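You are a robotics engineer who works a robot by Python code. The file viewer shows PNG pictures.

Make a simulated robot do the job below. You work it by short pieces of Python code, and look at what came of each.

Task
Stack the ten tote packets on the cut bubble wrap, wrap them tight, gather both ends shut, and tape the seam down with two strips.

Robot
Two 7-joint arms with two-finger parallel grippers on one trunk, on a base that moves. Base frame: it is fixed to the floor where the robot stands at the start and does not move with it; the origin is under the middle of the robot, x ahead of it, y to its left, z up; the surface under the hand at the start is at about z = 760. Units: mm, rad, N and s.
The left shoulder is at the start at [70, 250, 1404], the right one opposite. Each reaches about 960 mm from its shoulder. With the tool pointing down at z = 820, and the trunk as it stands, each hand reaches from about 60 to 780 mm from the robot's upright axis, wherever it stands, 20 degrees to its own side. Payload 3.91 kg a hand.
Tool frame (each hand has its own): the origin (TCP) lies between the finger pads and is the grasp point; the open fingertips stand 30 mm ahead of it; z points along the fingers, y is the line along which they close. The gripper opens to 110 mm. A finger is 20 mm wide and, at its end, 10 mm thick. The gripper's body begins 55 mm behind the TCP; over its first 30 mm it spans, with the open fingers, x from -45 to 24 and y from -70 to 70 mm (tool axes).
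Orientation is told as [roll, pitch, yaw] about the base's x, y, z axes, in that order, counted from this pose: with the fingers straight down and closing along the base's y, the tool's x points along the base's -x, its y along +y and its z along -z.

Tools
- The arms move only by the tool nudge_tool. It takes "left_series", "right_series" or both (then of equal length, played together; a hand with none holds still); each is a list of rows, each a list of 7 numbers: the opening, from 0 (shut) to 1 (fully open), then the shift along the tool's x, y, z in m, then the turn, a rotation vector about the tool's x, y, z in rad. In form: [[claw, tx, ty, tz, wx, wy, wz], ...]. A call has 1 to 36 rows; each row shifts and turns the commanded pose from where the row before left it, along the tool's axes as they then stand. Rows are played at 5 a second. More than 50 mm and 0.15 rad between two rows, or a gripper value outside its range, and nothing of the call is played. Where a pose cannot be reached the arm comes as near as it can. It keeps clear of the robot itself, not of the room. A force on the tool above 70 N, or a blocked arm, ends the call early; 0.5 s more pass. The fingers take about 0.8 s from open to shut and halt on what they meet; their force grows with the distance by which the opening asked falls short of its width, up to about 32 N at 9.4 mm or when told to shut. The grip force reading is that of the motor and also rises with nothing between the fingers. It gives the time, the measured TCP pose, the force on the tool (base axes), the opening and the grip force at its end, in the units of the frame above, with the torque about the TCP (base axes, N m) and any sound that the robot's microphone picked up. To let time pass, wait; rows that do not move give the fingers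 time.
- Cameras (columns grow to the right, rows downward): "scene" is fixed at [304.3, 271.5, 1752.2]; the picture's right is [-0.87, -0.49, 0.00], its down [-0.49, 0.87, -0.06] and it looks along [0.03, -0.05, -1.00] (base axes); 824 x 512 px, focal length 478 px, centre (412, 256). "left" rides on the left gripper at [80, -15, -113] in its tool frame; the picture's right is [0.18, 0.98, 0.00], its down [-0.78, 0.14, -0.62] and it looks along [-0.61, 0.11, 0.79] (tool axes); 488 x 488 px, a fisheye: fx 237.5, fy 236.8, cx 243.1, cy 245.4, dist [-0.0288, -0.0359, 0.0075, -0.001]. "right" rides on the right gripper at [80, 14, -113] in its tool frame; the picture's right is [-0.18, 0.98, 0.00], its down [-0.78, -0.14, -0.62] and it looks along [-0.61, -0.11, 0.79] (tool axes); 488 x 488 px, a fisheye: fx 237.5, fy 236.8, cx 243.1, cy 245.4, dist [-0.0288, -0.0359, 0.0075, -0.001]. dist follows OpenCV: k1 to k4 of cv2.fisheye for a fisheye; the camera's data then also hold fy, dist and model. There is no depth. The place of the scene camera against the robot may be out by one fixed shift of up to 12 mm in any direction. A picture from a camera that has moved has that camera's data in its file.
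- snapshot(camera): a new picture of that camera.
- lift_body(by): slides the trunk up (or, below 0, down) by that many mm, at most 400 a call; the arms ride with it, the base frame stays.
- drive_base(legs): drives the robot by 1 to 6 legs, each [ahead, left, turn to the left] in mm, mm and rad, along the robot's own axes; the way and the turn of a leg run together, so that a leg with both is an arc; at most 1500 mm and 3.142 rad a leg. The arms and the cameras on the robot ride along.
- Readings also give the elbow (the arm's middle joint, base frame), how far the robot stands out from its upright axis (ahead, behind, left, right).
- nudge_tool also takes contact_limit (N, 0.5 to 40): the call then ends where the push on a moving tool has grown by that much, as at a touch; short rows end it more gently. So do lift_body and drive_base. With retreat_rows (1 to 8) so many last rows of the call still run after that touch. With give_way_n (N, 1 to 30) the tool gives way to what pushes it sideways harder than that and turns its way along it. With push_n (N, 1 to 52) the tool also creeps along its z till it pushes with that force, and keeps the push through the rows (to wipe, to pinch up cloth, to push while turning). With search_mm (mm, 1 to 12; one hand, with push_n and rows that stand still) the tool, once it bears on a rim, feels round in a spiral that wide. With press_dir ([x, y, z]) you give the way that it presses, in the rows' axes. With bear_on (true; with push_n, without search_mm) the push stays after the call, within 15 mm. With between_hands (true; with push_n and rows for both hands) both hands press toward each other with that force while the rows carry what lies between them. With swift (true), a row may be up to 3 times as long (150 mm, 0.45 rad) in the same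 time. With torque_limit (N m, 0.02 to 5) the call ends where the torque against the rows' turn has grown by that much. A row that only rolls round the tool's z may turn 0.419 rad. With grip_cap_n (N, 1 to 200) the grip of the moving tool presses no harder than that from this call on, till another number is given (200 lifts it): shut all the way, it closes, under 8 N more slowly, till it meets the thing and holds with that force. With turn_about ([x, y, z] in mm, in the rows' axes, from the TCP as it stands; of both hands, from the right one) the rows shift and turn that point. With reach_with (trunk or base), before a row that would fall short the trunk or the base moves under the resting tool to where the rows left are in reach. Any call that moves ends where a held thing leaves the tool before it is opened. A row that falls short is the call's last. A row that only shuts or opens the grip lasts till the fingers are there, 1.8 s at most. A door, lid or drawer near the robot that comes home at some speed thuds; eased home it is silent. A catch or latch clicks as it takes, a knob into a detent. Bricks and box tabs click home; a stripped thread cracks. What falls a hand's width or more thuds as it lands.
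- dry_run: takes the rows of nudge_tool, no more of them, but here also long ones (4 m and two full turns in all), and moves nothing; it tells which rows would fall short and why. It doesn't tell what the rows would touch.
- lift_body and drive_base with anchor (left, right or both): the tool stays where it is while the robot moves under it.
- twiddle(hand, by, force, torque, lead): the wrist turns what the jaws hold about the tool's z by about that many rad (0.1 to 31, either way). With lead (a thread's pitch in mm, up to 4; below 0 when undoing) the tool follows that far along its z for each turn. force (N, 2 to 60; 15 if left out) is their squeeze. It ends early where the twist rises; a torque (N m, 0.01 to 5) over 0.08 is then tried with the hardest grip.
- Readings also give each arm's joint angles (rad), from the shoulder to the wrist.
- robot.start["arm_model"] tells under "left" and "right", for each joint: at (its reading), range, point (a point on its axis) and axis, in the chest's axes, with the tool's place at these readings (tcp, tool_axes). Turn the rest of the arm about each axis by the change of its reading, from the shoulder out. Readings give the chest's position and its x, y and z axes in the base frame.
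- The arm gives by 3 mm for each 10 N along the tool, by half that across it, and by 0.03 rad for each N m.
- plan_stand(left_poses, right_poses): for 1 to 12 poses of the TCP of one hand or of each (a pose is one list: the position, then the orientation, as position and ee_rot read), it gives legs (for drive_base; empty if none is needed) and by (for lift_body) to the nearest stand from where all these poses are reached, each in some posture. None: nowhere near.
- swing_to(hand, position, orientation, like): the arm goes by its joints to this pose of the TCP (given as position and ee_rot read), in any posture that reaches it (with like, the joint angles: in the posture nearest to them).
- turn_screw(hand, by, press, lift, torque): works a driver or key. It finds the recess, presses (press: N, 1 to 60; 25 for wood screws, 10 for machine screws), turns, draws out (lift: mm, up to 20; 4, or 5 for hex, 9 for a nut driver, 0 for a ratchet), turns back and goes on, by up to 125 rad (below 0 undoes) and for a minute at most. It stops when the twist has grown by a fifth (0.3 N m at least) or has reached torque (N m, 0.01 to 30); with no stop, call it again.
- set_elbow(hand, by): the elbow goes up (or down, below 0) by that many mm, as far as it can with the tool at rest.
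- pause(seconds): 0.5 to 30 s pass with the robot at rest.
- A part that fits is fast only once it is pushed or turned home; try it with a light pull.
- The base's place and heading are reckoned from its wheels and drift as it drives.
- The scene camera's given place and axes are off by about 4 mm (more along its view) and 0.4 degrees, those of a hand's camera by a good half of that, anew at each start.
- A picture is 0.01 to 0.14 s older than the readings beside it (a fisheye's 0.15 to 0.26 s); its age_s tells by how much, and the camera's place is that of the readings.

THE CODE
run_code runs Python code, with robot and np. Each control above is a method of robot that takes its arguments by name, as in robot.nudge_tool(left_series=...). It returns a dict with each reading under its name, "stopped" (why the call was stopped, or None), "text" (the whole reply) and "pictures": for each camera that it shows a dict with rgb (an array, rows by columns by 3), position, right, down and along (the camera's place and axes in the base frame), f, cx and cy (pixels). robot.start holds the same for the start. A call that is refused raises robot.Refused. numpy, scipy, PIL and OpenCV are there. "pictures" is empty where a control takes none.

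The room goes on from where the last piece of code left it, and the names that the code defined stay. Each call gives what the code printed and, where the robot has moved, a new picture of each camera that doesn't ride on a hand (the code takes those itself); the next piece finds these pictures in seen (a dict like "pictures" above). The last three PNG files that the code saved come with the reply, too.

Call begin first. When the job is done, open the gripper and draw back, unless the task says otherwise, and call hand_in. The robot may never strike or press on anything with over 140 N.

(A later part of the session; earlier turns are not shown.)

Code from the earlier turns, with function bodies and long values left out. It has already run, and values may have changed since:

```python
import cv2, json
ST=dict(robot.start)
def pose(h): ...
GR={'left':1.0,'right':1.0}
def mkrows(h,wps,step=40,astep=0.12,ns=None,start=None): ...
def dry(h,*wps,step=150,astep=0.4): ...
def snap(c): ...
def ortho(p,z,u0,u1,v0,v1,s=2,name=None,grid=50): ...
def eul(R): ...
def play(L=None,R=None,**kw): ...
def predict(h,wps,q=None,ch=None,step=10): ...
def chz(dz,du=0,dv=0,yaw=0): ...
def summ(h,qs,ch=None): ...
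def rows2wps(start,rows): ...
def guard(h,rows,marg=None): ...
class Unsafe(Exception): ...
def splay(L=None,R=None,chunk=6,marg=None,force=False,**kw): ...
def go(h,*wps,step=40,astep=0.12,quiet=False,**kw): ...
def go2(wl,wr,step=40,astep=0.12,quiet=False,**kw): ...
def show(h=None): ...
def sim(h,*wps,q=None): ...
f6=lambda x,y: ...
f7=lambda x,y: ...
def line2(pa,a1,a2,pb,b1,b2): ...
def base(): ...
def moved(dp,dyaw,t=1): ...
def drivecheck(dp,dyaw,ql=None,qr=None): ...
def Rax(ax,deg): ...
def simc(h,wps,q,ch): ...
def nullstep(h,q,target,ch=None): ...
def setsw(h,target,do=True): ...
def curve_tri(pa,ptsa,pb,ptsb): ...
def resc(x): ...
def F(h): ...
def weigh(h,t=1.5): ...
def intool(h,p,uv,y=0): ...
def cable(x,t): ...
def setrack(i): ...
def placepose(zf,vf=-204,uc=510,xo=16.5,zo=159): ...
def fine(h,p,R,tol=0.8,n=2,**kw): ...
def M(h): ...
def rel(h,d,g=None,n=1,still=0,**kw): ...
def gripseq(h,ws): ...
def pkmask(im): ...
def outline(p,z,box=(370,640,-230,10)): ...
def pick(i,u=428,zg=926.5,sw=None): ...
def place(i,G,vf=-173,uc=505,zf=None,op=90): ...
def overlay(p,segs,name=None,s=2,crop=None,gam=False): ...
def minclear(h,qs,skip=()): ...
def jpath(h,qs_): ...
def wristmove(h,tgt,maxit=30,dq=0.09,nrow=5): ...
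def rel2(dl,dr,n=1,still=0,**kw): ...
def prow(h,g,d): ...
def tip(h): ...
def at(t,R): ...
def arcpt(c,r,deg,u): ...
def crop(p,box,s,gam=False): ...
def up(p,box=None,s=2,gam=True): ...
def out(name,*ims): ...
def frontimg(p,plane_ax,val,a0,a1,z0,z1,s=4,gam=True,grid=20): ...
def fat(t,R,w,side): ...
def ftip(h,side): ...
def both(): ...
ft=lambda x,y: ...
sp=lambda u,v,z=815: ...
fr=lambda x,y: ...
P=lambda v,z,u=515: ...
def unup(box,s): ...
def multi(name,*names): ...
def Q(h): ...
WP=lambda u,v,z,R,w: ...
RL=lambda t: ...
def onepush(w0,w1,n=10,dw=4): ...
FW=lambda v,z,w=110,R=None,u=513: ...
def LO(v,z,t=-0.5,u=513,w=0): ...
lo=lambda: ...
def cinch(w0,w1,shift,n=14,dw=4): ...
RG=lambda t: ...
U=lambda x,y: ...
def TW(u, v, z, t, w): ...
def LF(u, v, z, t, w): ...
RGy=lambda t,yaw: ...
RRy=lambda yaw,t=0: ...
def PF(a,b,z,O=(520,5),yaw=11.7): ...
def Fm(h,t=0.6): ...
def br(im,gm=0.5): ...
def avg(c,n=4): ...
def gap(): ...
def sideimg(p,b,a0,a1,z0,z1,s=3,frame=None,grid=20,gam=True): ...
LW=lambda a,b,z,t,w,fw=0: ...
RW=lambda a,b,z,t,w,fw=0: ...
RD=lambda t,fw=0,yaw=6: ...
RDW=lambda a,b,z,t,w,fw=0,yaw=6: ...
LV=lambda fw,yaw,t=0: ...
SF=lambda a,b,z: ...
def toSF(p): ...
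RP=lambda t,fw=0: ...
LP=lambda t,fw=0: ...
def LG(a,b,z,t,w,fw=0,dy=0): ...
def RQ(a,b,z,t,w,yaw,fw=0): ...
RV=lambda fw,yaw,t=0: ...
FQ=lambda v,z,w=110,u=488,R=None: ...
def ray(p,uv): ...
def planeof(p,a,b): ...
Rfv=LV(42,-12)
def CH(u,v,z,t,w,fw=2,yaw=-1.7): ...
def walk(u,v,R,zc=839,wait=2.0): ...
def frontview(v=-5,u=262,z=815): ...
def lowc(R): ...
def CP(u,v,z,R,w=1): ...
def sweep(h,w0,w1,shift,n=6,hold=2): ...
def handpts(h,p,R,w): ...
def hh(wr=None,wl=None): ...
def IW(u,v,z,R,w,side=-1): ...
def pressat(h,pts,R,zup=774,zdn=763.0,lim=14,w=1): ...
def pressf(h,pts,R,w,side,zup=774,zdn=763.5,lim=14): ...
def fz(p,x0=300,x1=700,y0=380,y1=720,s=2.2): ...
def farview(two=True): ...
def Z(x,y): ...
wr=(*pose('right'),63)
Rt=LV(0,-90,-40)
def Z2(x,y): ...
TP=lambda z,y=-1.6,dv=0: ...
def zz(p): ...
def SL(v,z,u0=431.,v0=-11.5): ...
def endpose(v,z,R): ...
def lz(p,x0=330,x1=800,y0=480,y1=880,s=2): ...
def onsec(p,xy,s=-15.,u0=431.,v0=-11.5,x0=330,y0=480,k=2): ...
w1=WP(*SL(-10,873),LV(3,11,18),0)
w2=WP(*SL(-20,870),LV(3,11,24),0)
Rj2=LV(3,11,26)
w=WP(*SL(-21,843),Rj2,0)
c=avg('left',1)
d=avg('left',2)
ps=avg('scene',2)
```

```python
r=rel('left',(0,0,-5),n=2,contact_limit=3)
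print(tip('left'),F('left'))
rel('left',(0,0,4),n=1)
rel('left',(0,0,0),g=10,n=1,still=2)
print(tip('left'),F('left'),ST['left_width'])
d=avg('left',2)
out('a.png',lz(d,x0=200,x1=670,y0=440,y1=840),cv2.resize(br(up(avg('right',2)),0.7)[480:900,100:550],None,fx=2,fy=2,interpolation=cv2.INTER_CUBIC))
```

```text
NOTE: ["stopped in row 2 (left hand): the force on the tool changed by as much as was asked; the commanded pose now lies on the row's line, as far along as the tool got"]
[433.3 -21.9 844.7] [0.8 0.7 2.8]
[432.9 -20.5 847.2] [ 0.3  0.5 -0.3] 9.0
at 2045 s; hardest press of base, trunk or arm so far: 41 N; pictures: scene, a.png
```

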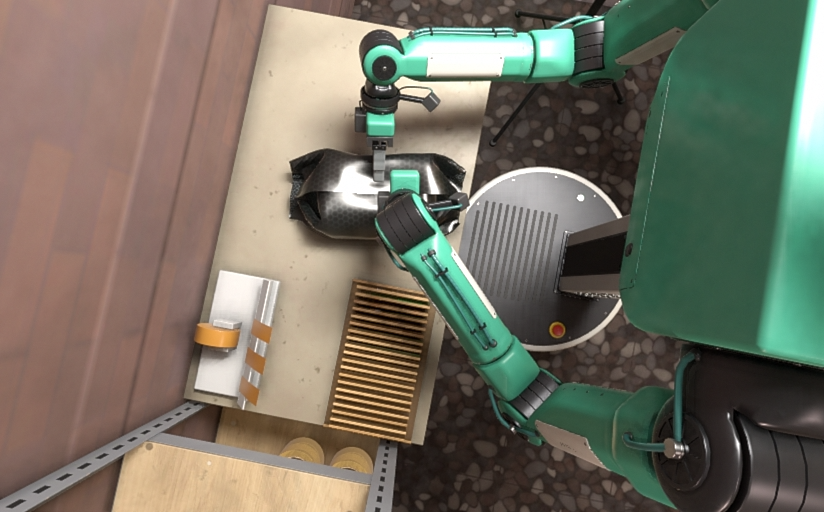

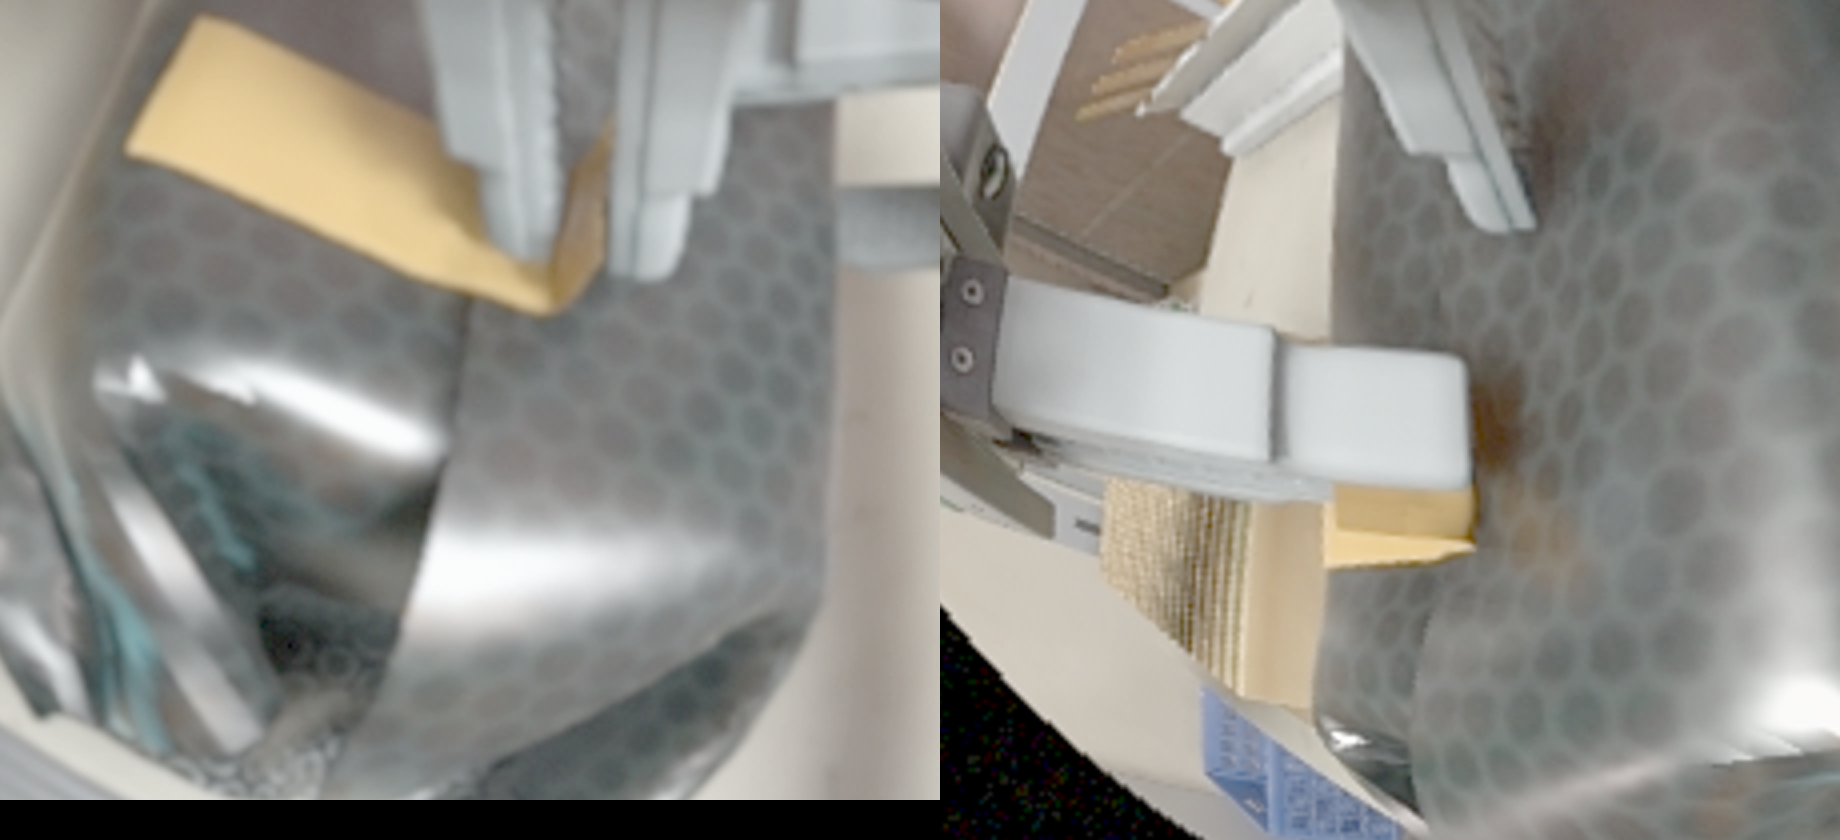

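```python
Rj3=LV(3,11,38)
f=ftip('left',1); print(f)
wA=IW(*SL(-16,847),Rj3,30,1); wB=IW(*SL(-44,846.5),Rj3,30,1)
print(hh(wr,wA),hh(wr,wB))
go('left',wA,step=3,astep=0.05,quiet=True); rel('left',(0,0,0),still=1)
c=avg('left',1)
if hh(wr,wB)>10:
    go('left',wB,step=5,quiet=True); print(ftip('left',1),F('left'))
d=avg('left',2)
out('a.png',lz(c,x0=200,x1=670,y0=440,y1=840),lz(d,x0=200,x1=670,y0=440,y1=840))
out('b.png',cv2.resize(br(up(avg('right',2)),0.7)[480:900,100:550],None,fx=2,fy=2,interpolation=cv2.INTER_CUBIC))
```

```text
[432.2 -16.5 845.2]
25 24
[438.  -45.4 847.6] [ 0.3  0.3 -0.2]
at 2049 s; hardest press of base, trunk or arm so far: 41 N; pictures: scene, a.png, b.png
```

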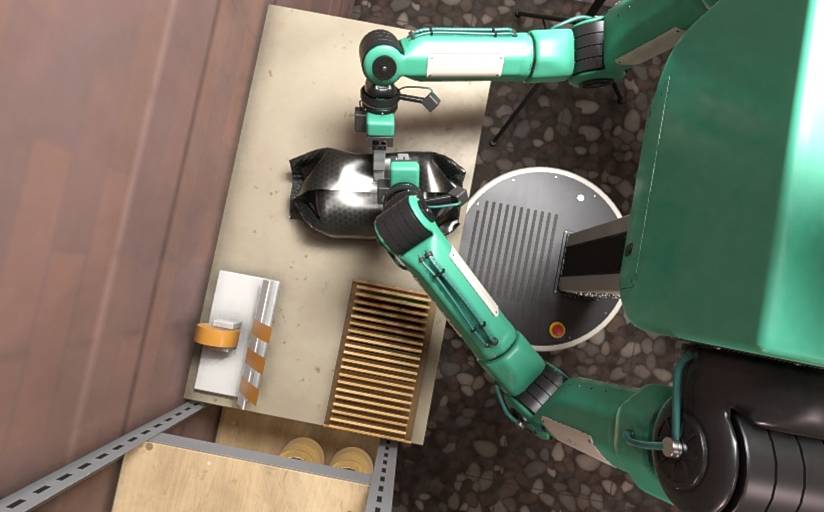

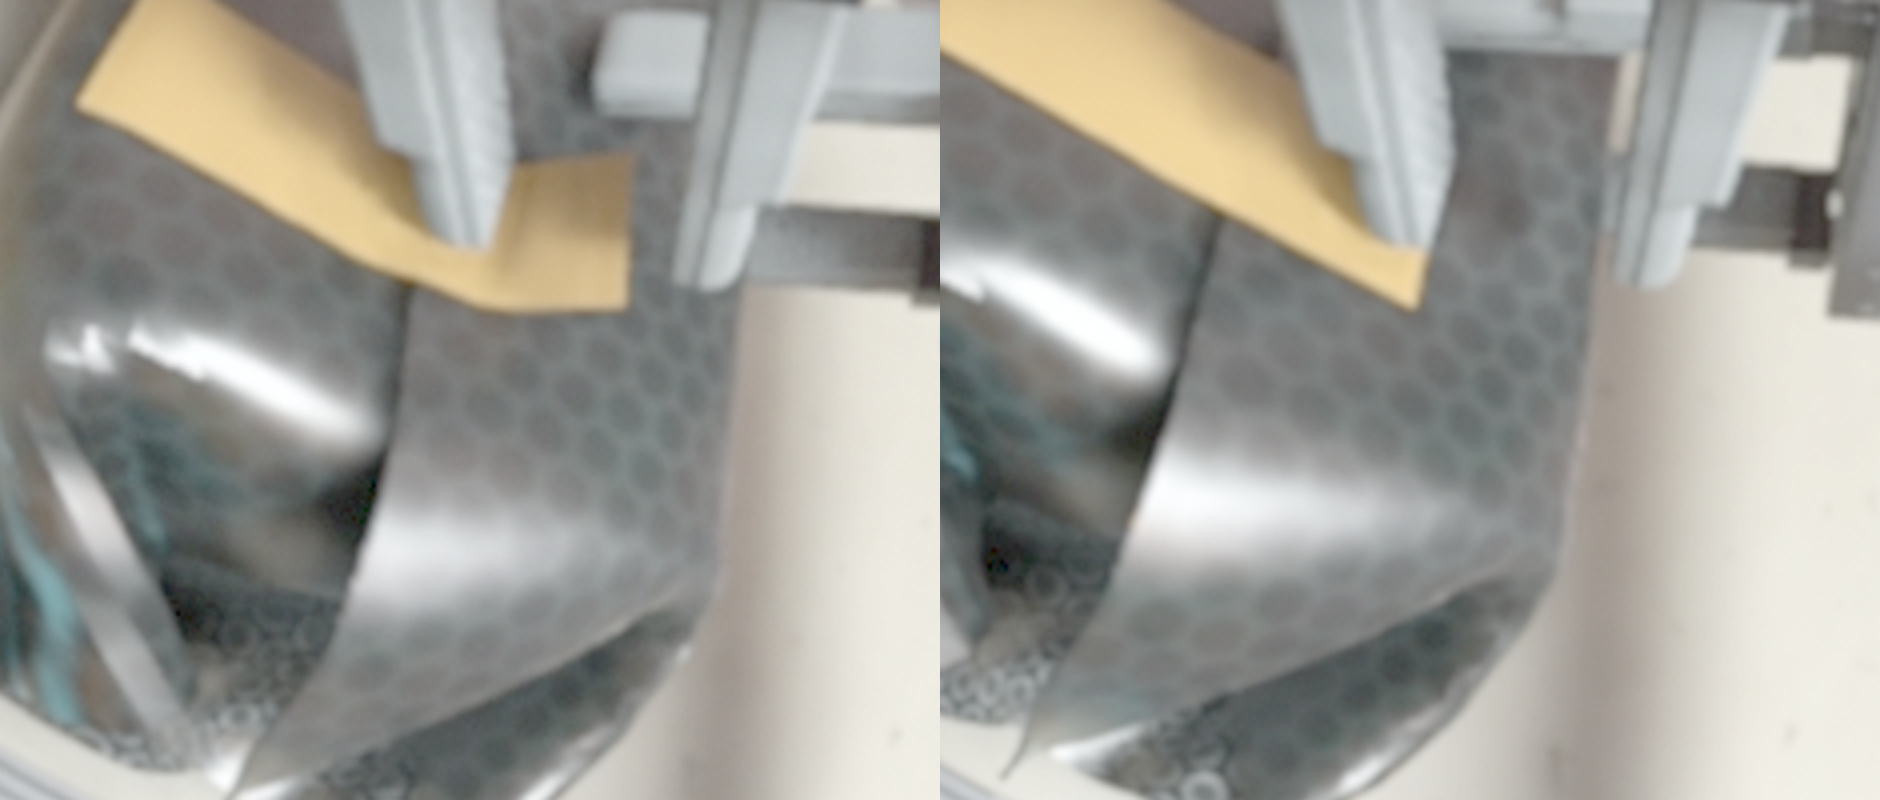

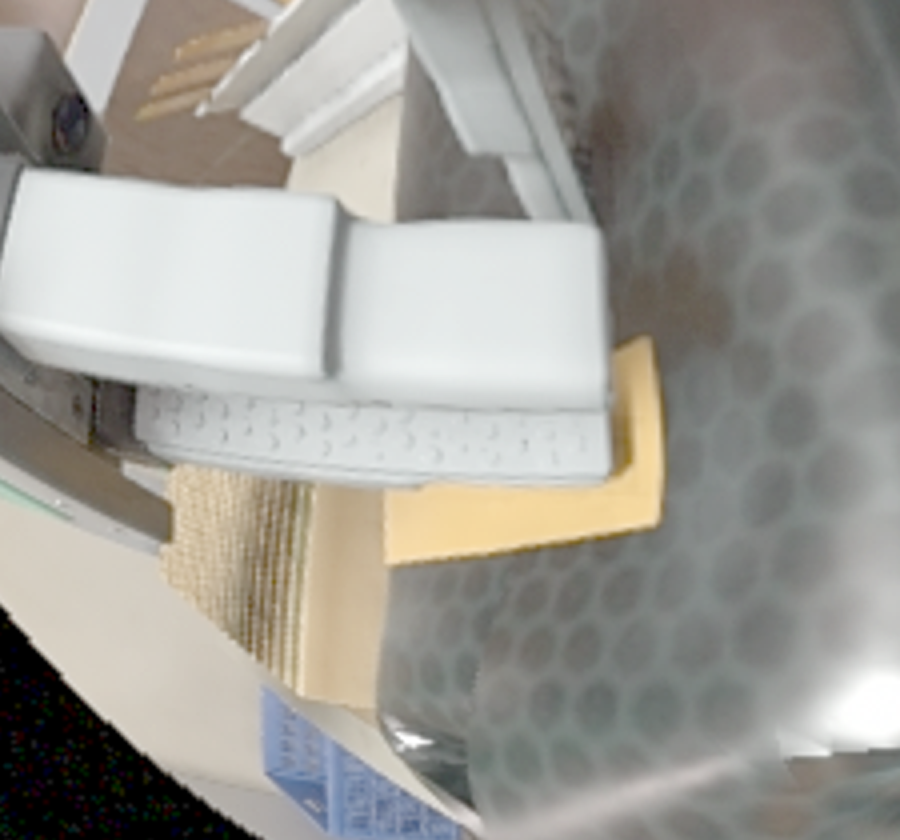

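```python
def dab(h,depth,hold=1):
    R=pose(h)[1]; gg=GR[h]
    dn=[float(x) for x in R.T@np.array([0,0,-depth])/1000]; upv=[-x for x in dn]
    rows=[[gg]+dn+[0,0,0]]+[[gg,0,0,0,0,0,0]]*hold+[[gg]+upv+[0,0,0]]
    return play(L=rows) if h=='left' else play(R=rows)
Rj4=LV(2,11,24)
w=WP(*SL(-38,849),Rj4,0); print(hh(wr,w))
go('left',IW(*SL(-40,851),Rj3,30,1),quiet=True)
go('left',IW(*SL(-37,850),LV(2,11,30),12,1),step=4,astep=0.05,quiet=True)
print(hh(wr,(*pose('left'),12)),ftip('left',1))
dab('left',6.5)
print(ftip('left',1),F('left'))
go('left',WP(*SL(0,853),LV(2,11,20),0),WP(*SL(22,846),LV(2,11,8),0),step=8,astep=0.08,quiet=True)
print(tip('left'),F('left'))
d=avg('left',2)
out('a.png',lz(d,x0=300,x1=770,y0=440,y1=840),cv2.resize(br(up(avg('right',2)),0.7)[480:900,100:550],None,fx=2,fy=2,interpolation=cv2.INTER_CUBIC))
```

```text
14
23 [436.8 -36.5 849.7]
[436.2 -36.8 850.2] [ 0.5  0.2 -0.8]
[426.6  22.3 846.2] [ 0.3 -0.5 -0.2]
at 2054 s; hardest press of base, trunk or arm so far: 41 N; pictures: scene, a.png
```

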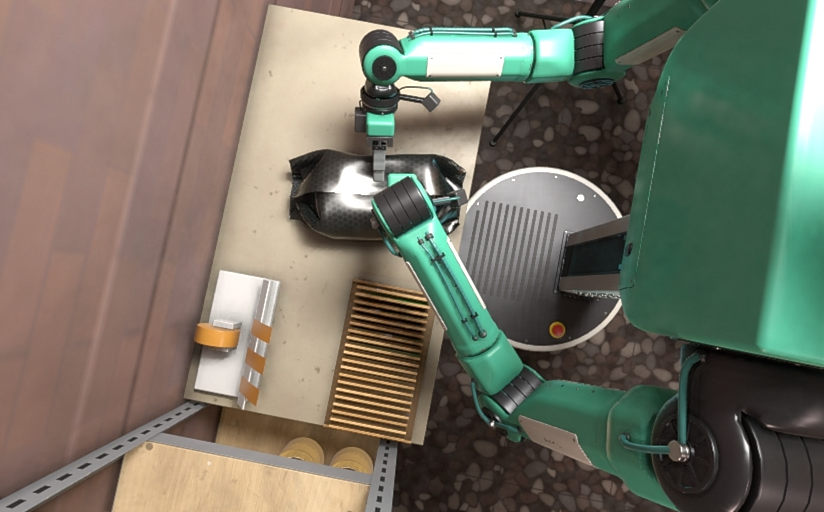

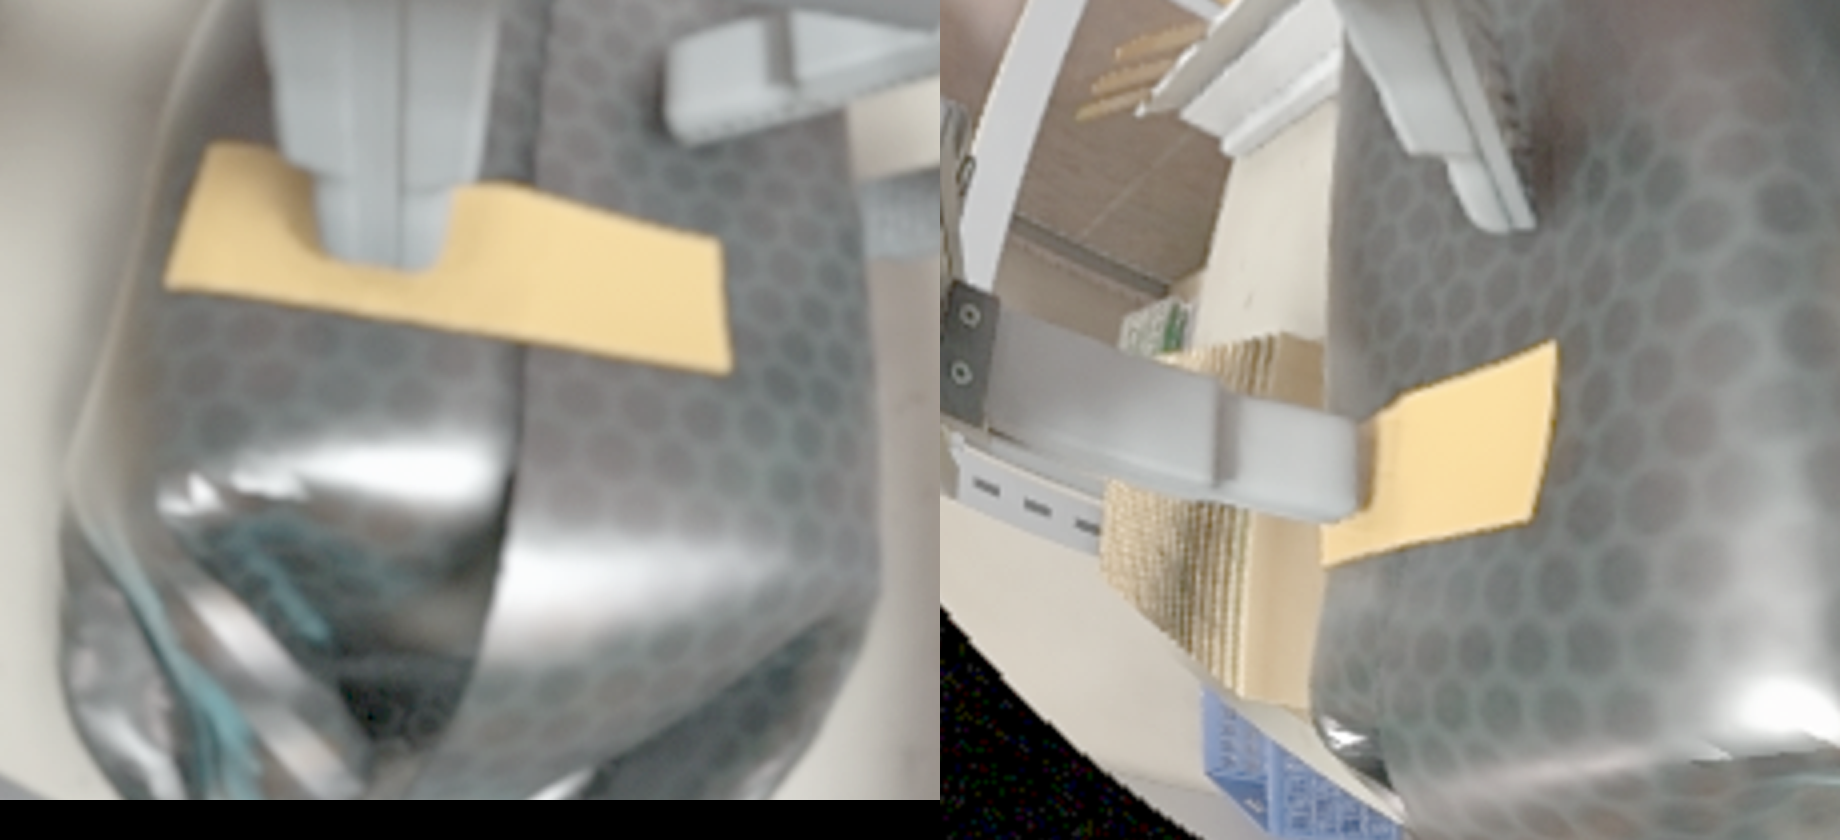

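```python
dab('left',9.7)
go('left',WP(*SL(38,847),LV(2,11,8),0),step=8,quiet=True)
dab('left',10.7)
go('left',WP(*SL(45,880),LV(8,11,8),0),WP(400,120,895,LV(14,5,10),0),step=20,quiet=True)
go('left',WP(330,60,885,LV(26,-3,0),110),quiet=True)
setsw('left',36)
go('left',WP(262,-5,850,Rfv,110),quiet=True)
p1=avg('left',2)
go('left',WP(255,-15,800,LV(48,-12),110))
p2=avg('left',2); ps=avg('scene',2)
out('a.png',fz(p1),fz(p2))
out('b.png',br(ortho(ps,840,280,700,-150,160,2),0.6))
```

```text
left swivel 34.0 dz 32.7
left p [232.2  -9.5 819.7] z [0.73, -0.15, -0.67] y [0.21, 0.98, 0.0] F [0.  0.4 0. ] w 109.9 gf 0.0 elb [122.8 387.4 971.3] sw 12.5 q [0.14, 0.4, -1.66, 1.98, -0.73, -1.48, 1.49] {}
at 2064 s; hardest press of base, trunk or arm so far: 41 N; pictures: scene, a.png, b.png
```

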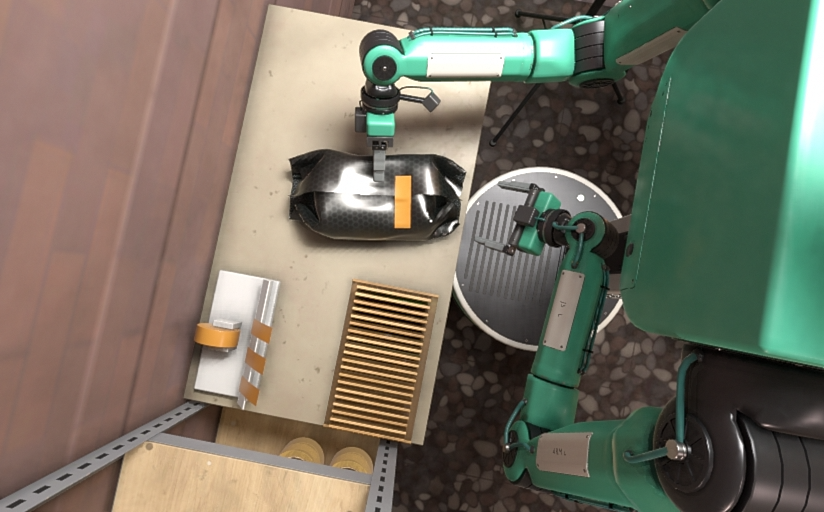

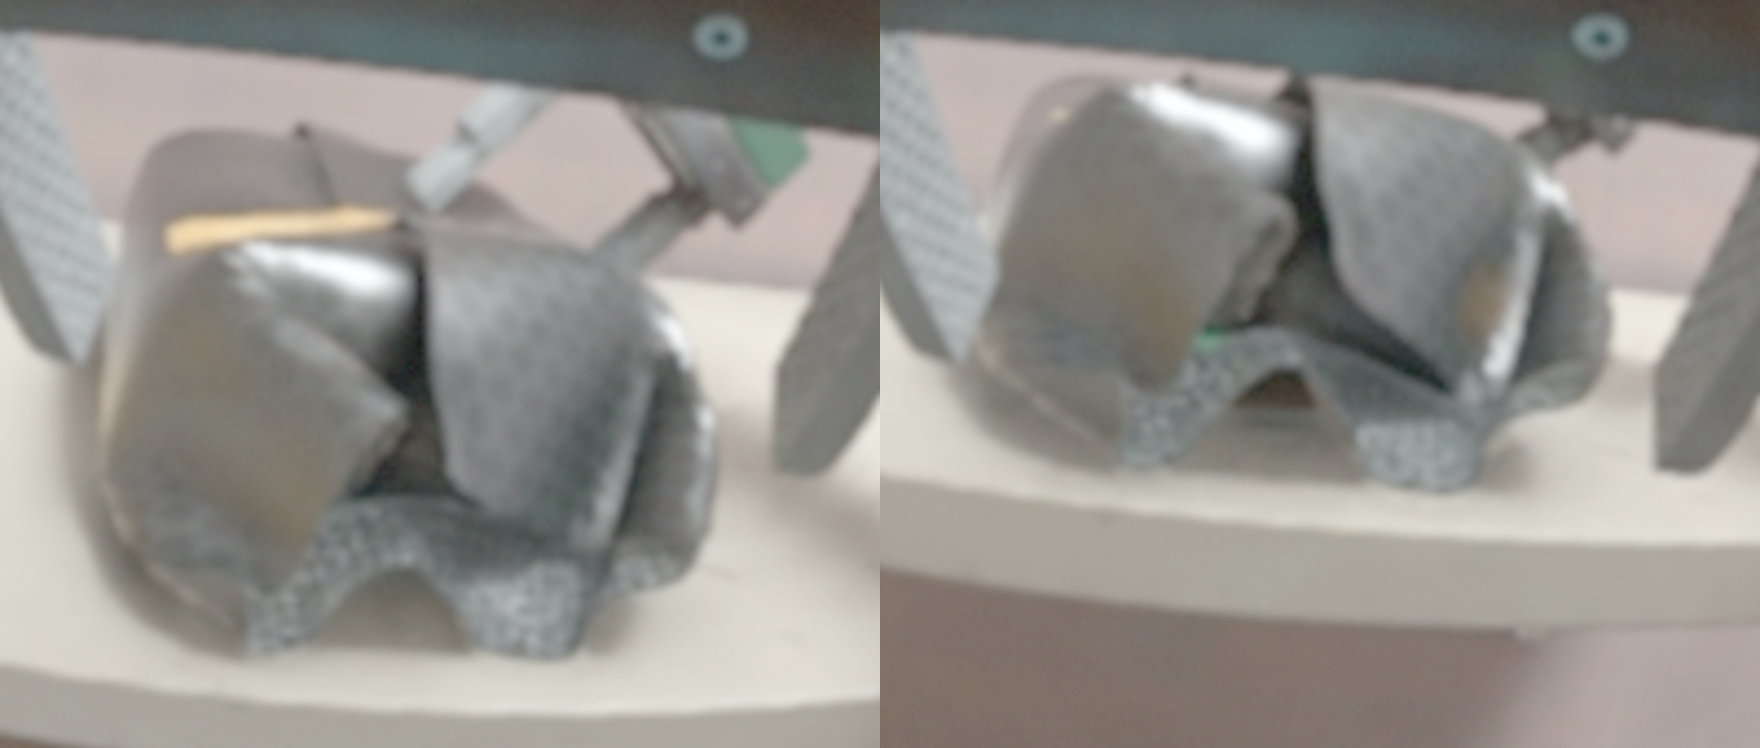

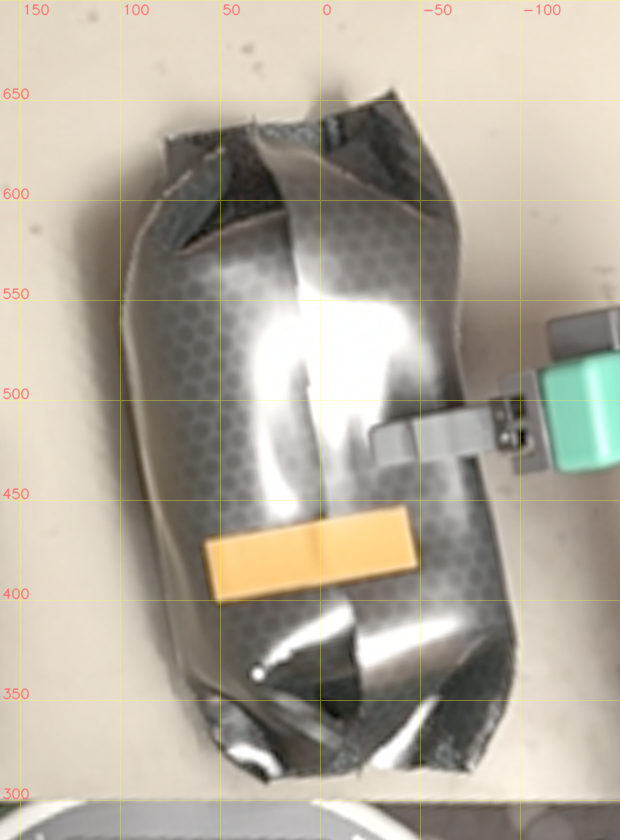

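```python
out('a.png',br(ortho(ps,790,280,420,-130,110,4),0.55),br(ortho(p1,790,280,420,-130,110,4),0.7))
Rn=LV(12,10,0)
ws=[WP(290,-35,815,Rn,0),WP(365,-32,800,Rn,0),WP(300,-60,830,Rn,0),WP(325,-102,800,Rn,0),WP(335,-45,785,Rn,0),WP(345,-60,765,Rn,0)]
print([hh(wr,w) for w in ws]); sim('left',WP(262,-10,820,LV(30,0,0),0),*ws); dry('left',WP(262,-10,820,LV(30,0,0),0),*ws)
```

```text
[84, 36, 65, 40, 45, 36]
left {'table': 118} lim [1.27, 0.41, 0.9, 0.44, 2.14, 0.15, 1.51] q [0.2, 0.11, -1.16, 1.72, 0.03, -1.66, 1.34] elb [156.8 272.7 951.1] 18.1
every row is in reach
at 2064 s; hardest press of base, trunk or arm so far: 41 N; pictures: scene, a.png
```

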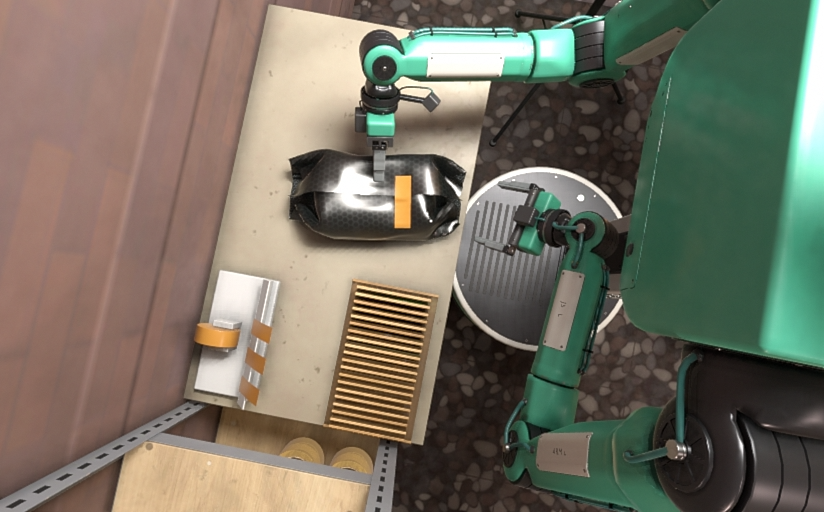

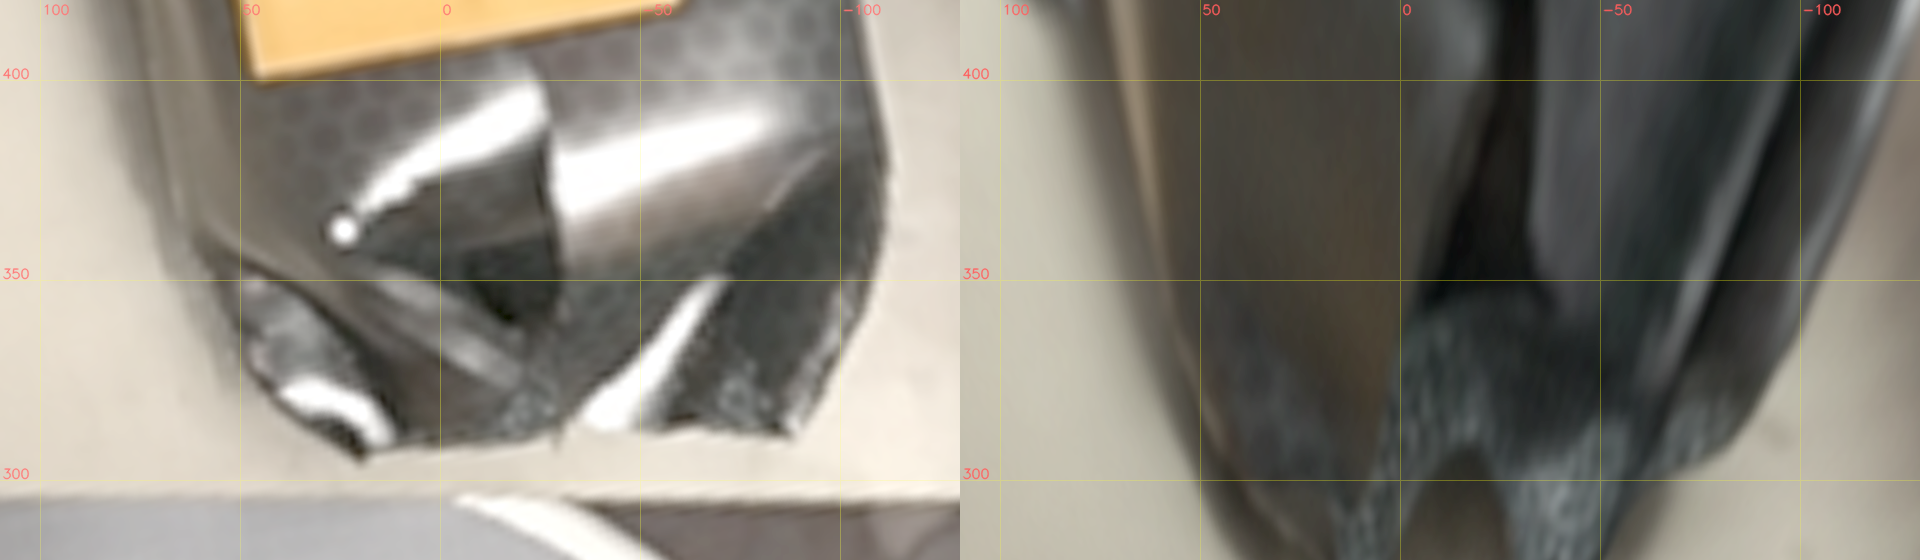

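```python
go('left',WP(262,-15,820,LV(30,0,0),0),quiet=True); gripseq('left',[0,0])
go('left',WP(285,-34,815,Rn,0),step=15,astep=0.1,quiet=True)
go('left',WP(335,-33,808,Rn,0),WP(360,-31,799,Rn,0),step=5,quiet=True)
a=snap('left'); print(F('left'))
go('left',WP(320,-35,812,Rn,0),WP(295,-55,830,Rn,0),WP(318,-106,830,Rn,0),WP(322,-106,790,Rn,0),step=12,quiet=True)
b=snap('left')
go('left',WP(330,-55,787,Rn,0),step=6,quiet=True)
c=snap('left'); ps=snap('scene'); print(F('left'))
out('a.png',*[br(up(x),0.7)[380:850,200:800] for x in (a,b,c)])
out('b.png',br(ortho(ps,840,280,700,-150,160,2),0.6))
```

```text
[0.3 0.3 0.6]
[ 0.1 -0.   0.3]
at 2078 s; hardest press of base, trunk or arm so far: 41 N; pictures: scene, a.png, b.png
```

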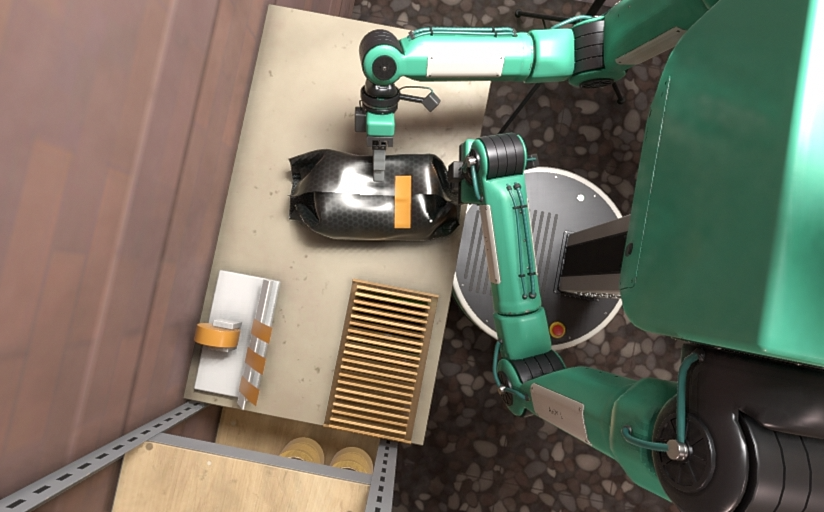

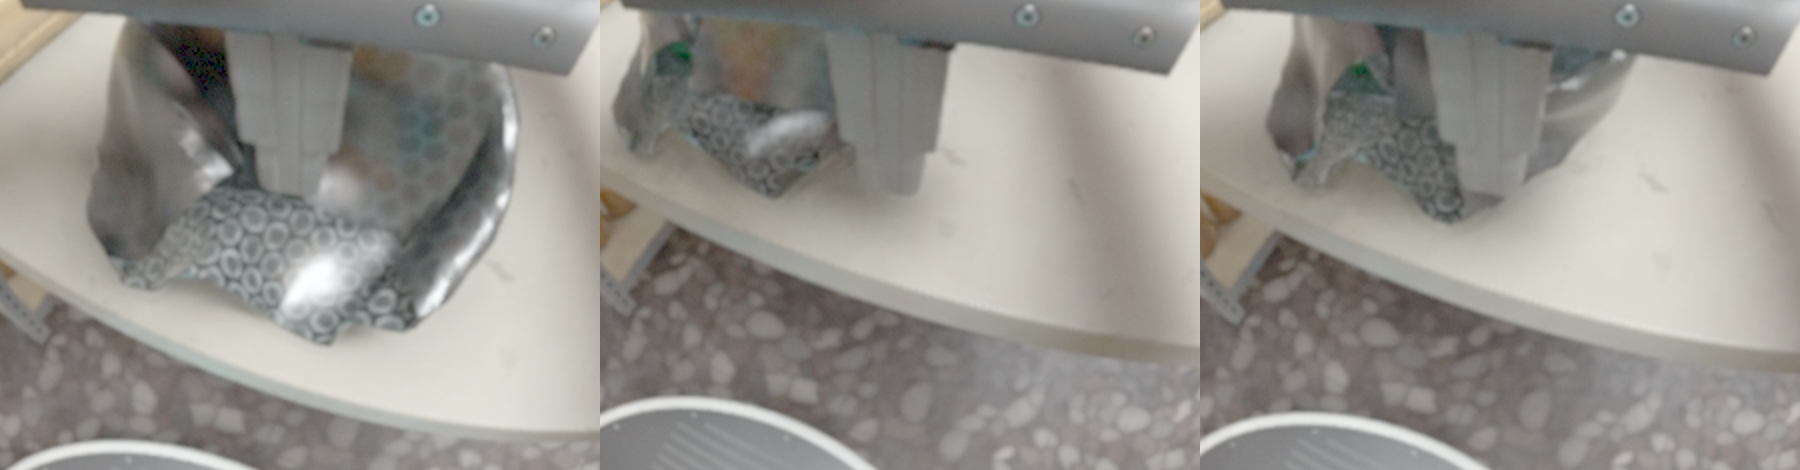

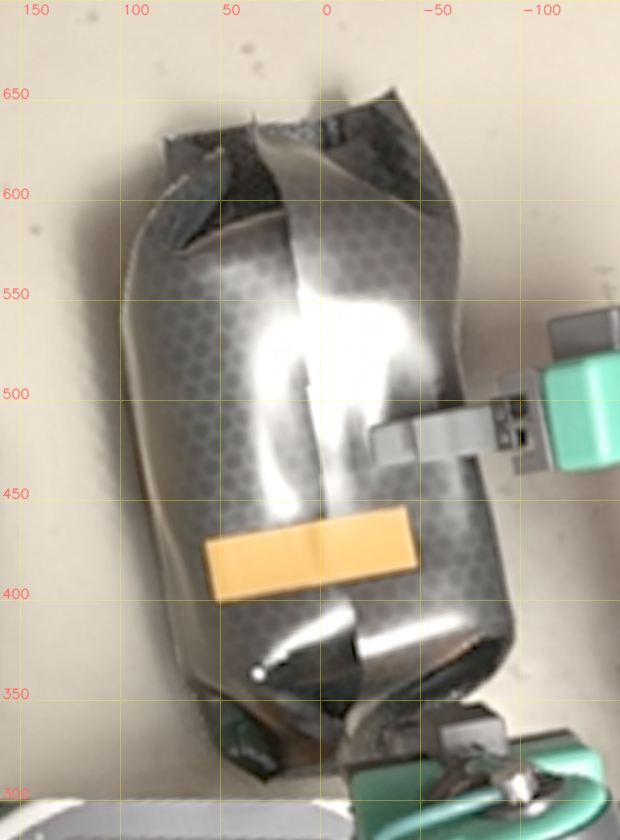

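```python
print([hh(wr,WP(u,v,765,Rn,0)) for u,v in [(332,-50),(346,-58),(358,-66)]])
go('left',WP(333,-42,785,Rn,0),WP(334,-42,777,Rn,0),step=5,quiet=True)
pressat('left',[(331,-49),(345,-58),(357,-66)],Rn,zup=775,zdn=763.5,lim=12,w=0)
c=snap('left')
go('left',WP(352,-68,775,Rn,0),WP(300,-75,785,Rn,0),WP(275,-40,810,LV(25,0,0),60),step=14,quiet=True)
def nearview(v=-10):
    go('left',WP(262,v+5,850,Rfv,110),quiet=True)
    p1=avg('left',2)
    go('left',WP(255,v-5,800,LV(48,-12),110),quiet=True)
    p2=avg('left',2); ps=avg('scene',2)
    out('a.png',fz(p1),fz(p2))
    out('b.png',br(ortho(ps,840,280,700,-150,160,2),0.6),br(ortho(ps,770,280,420,-130,110,4),0.55))
    return p1,p2,ps
p1,p2,ps=nearview()
```

```text
[50, 36, 24]
[332.  -49.5 767.5] [-0.3 -0.4 10.4]
[345.7 -60.3 766.9] [-1.6  1.3  8.9]
NOTE: ["stopped in row 4 (left hand): the force on the tool changed by as much as was asked; the commanded pose now lies on the row's line, as far along as the tool got"]
[356.6 -66.1 767.9] [-0.9  0.2  2.5]
at 2092 s; hardest press of base, trunk or arm so far: 41 N; pictures: scene, a.png, b.png
```

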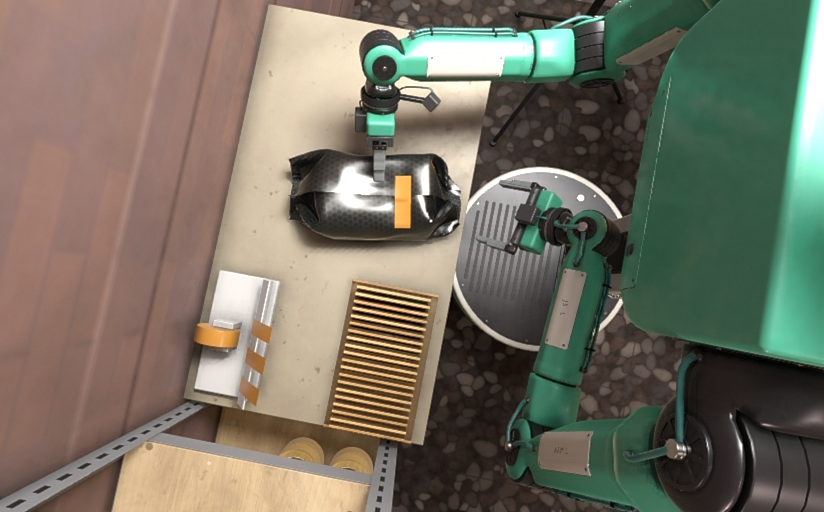

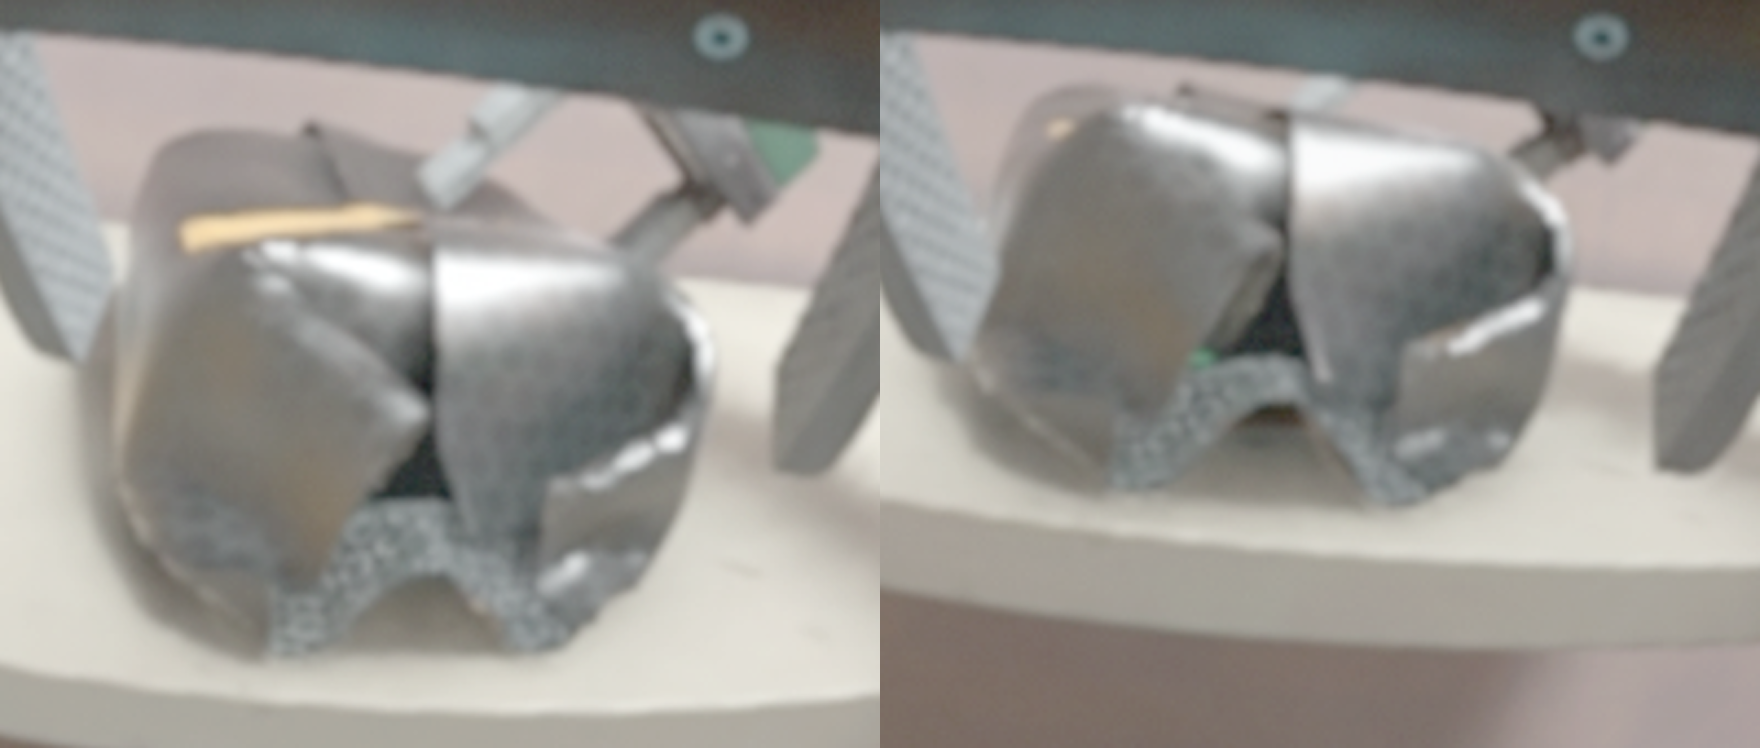

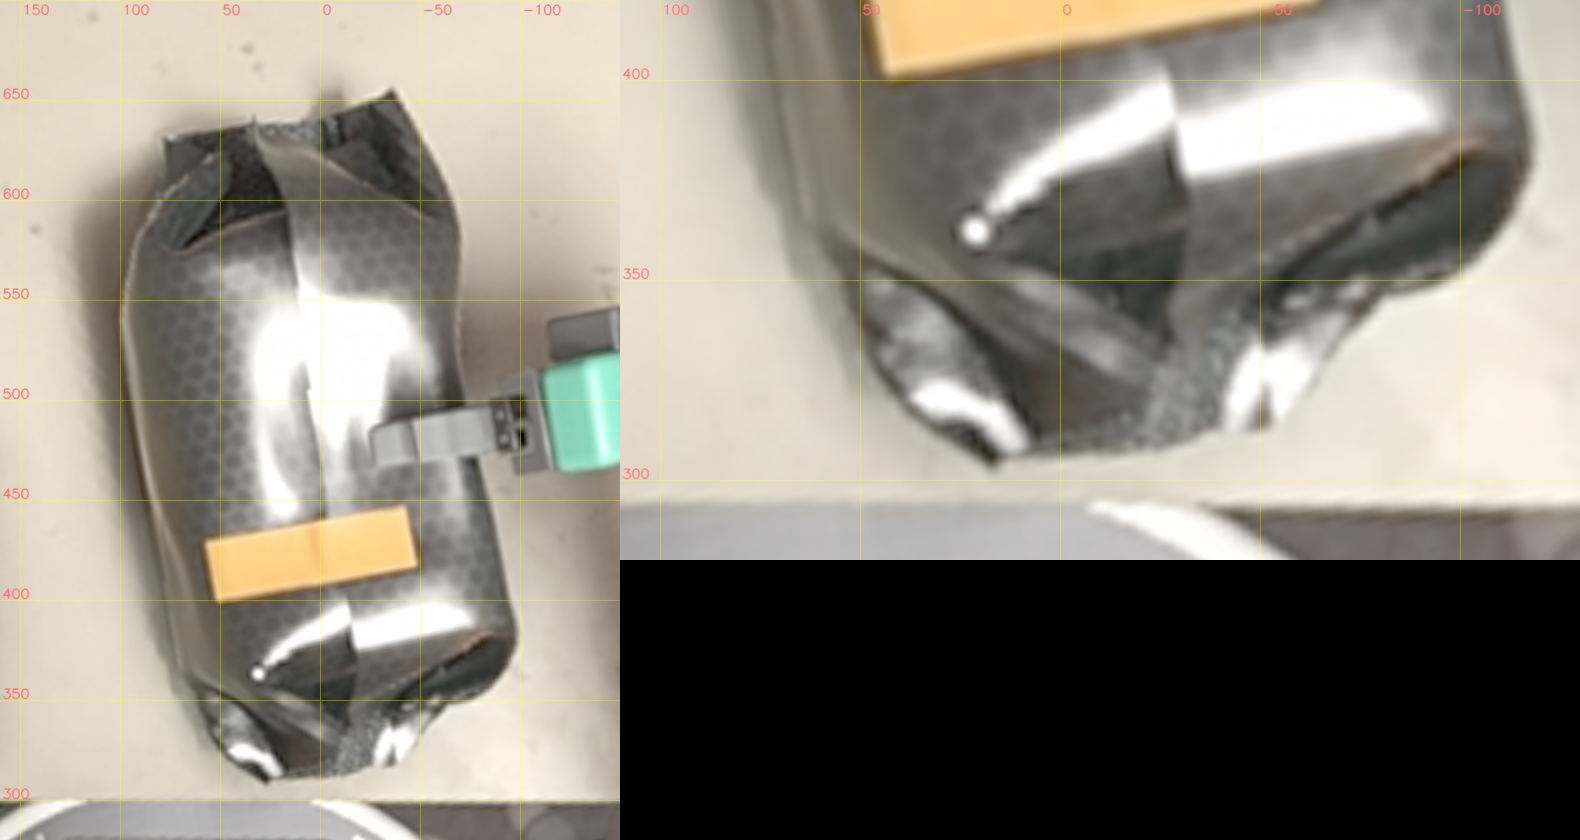

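```python
import inspect
print(pose('left')); print(pose('right'))
```

```text
(array([231.6, -11.8, 819.1]), array([[-0.7,  0.2,  0.7],
       [ 0.1,  1. , -0.1],
       [-0.7, -0. , -0.7]]))
(array([488.9, -69.3, 843.4]), array([[-1. , -0.2, -0.1],
       [-0.2,  0.7,  0.7],
       [-0.1,  0.7, -0.7]]))
at 2092 s; hardest press of base, trunk or arm so far: 41 N; pictures: none, as the robot has not moved
```

```python
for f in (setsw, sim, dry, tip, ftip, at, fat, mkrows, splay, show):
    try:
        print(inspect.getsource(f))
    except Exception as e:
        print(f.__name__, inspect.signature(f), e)
ps=avg('scene',2)
out('b.png',br(ortho(ps,830,250,800,-250,400,1.5),0.6))
print(e, Rt)
```

```text
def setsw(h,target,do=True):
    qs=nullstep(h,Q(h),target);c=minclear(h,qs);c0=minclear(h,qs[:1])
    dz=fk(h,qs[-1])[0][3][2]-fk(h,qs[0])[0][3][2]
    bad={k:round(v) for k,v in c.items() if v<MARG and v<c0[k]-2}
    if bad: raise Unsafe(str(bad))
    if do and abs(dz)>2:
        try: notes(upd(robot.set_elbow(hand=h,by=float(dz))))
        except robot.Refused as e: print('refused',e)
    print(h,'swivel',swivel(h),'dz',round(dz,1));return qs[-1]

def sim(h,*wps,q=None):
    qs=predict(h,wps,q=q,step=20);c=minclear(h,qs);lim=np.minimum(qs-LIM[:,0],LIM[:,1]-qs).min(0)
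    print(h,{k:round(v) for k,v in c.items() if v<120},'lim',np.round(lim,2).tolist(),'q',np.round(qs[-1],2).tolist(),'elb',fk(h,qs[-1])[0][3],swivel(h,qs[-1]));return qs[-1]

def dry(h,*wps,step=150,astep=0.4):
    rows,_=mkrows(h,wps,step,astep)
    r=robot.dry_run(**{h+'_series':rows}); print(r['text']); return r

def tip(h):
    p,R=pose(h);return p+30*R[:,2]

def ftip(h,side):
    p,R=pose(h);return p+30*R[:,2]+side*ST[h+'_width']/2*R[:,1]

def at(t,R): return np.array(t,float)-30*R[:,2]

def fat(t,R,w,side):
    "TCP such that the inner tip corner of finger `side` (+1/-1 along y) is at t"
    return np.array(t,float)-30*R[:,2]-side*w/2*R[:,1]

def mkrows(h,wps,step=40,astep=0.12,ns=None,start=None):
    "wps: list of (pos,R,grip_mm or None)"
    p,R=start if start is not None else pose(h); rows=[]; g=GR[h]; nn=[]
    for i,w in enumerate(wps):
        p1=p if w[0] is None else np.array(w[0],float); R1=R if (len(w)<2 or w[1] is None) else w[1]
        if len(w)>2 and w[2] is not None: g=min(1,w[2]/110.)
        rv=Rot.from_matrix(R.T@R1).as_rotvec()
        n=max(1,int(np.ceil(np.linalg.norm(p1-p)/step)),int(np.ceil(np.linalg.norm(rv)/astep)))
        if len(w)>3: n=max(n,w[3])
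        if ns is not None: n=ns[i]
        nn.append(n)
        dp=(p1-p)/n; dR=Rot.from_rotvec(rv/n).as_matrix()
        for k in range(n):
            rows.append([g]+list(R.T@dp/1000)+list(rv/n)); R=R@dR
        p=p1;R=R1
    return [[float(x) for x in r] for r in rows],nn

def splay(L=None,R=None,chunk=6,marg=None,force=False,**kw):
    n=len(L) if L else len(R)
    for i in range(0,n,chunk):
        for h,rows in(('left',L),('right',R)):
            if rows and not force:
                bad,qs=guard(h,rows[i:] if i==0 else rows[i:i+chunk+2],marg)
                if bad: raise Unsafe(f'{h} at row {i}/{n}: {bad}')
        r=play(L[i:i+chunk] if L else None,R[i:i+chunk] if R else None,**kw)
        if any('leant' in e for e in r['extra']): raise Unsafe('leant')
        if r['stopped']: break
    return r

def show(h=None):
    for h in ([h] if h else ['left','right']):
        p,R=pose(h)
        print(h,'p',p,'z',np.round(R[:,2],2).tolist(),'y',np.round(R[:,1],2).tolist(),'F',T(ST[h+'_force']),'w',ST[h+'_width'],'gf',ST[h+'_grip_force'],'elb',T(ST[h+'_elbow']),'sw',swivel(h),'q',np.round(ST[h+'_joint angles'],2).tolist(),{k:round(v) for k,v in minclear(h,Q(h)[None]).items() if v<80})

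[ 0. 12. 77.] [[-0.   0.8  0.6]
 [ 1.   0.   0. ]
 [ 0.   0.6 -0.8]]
at 2092 s; hardest press of base, trunk or arm so far: 41 N; pictures: b.png
```

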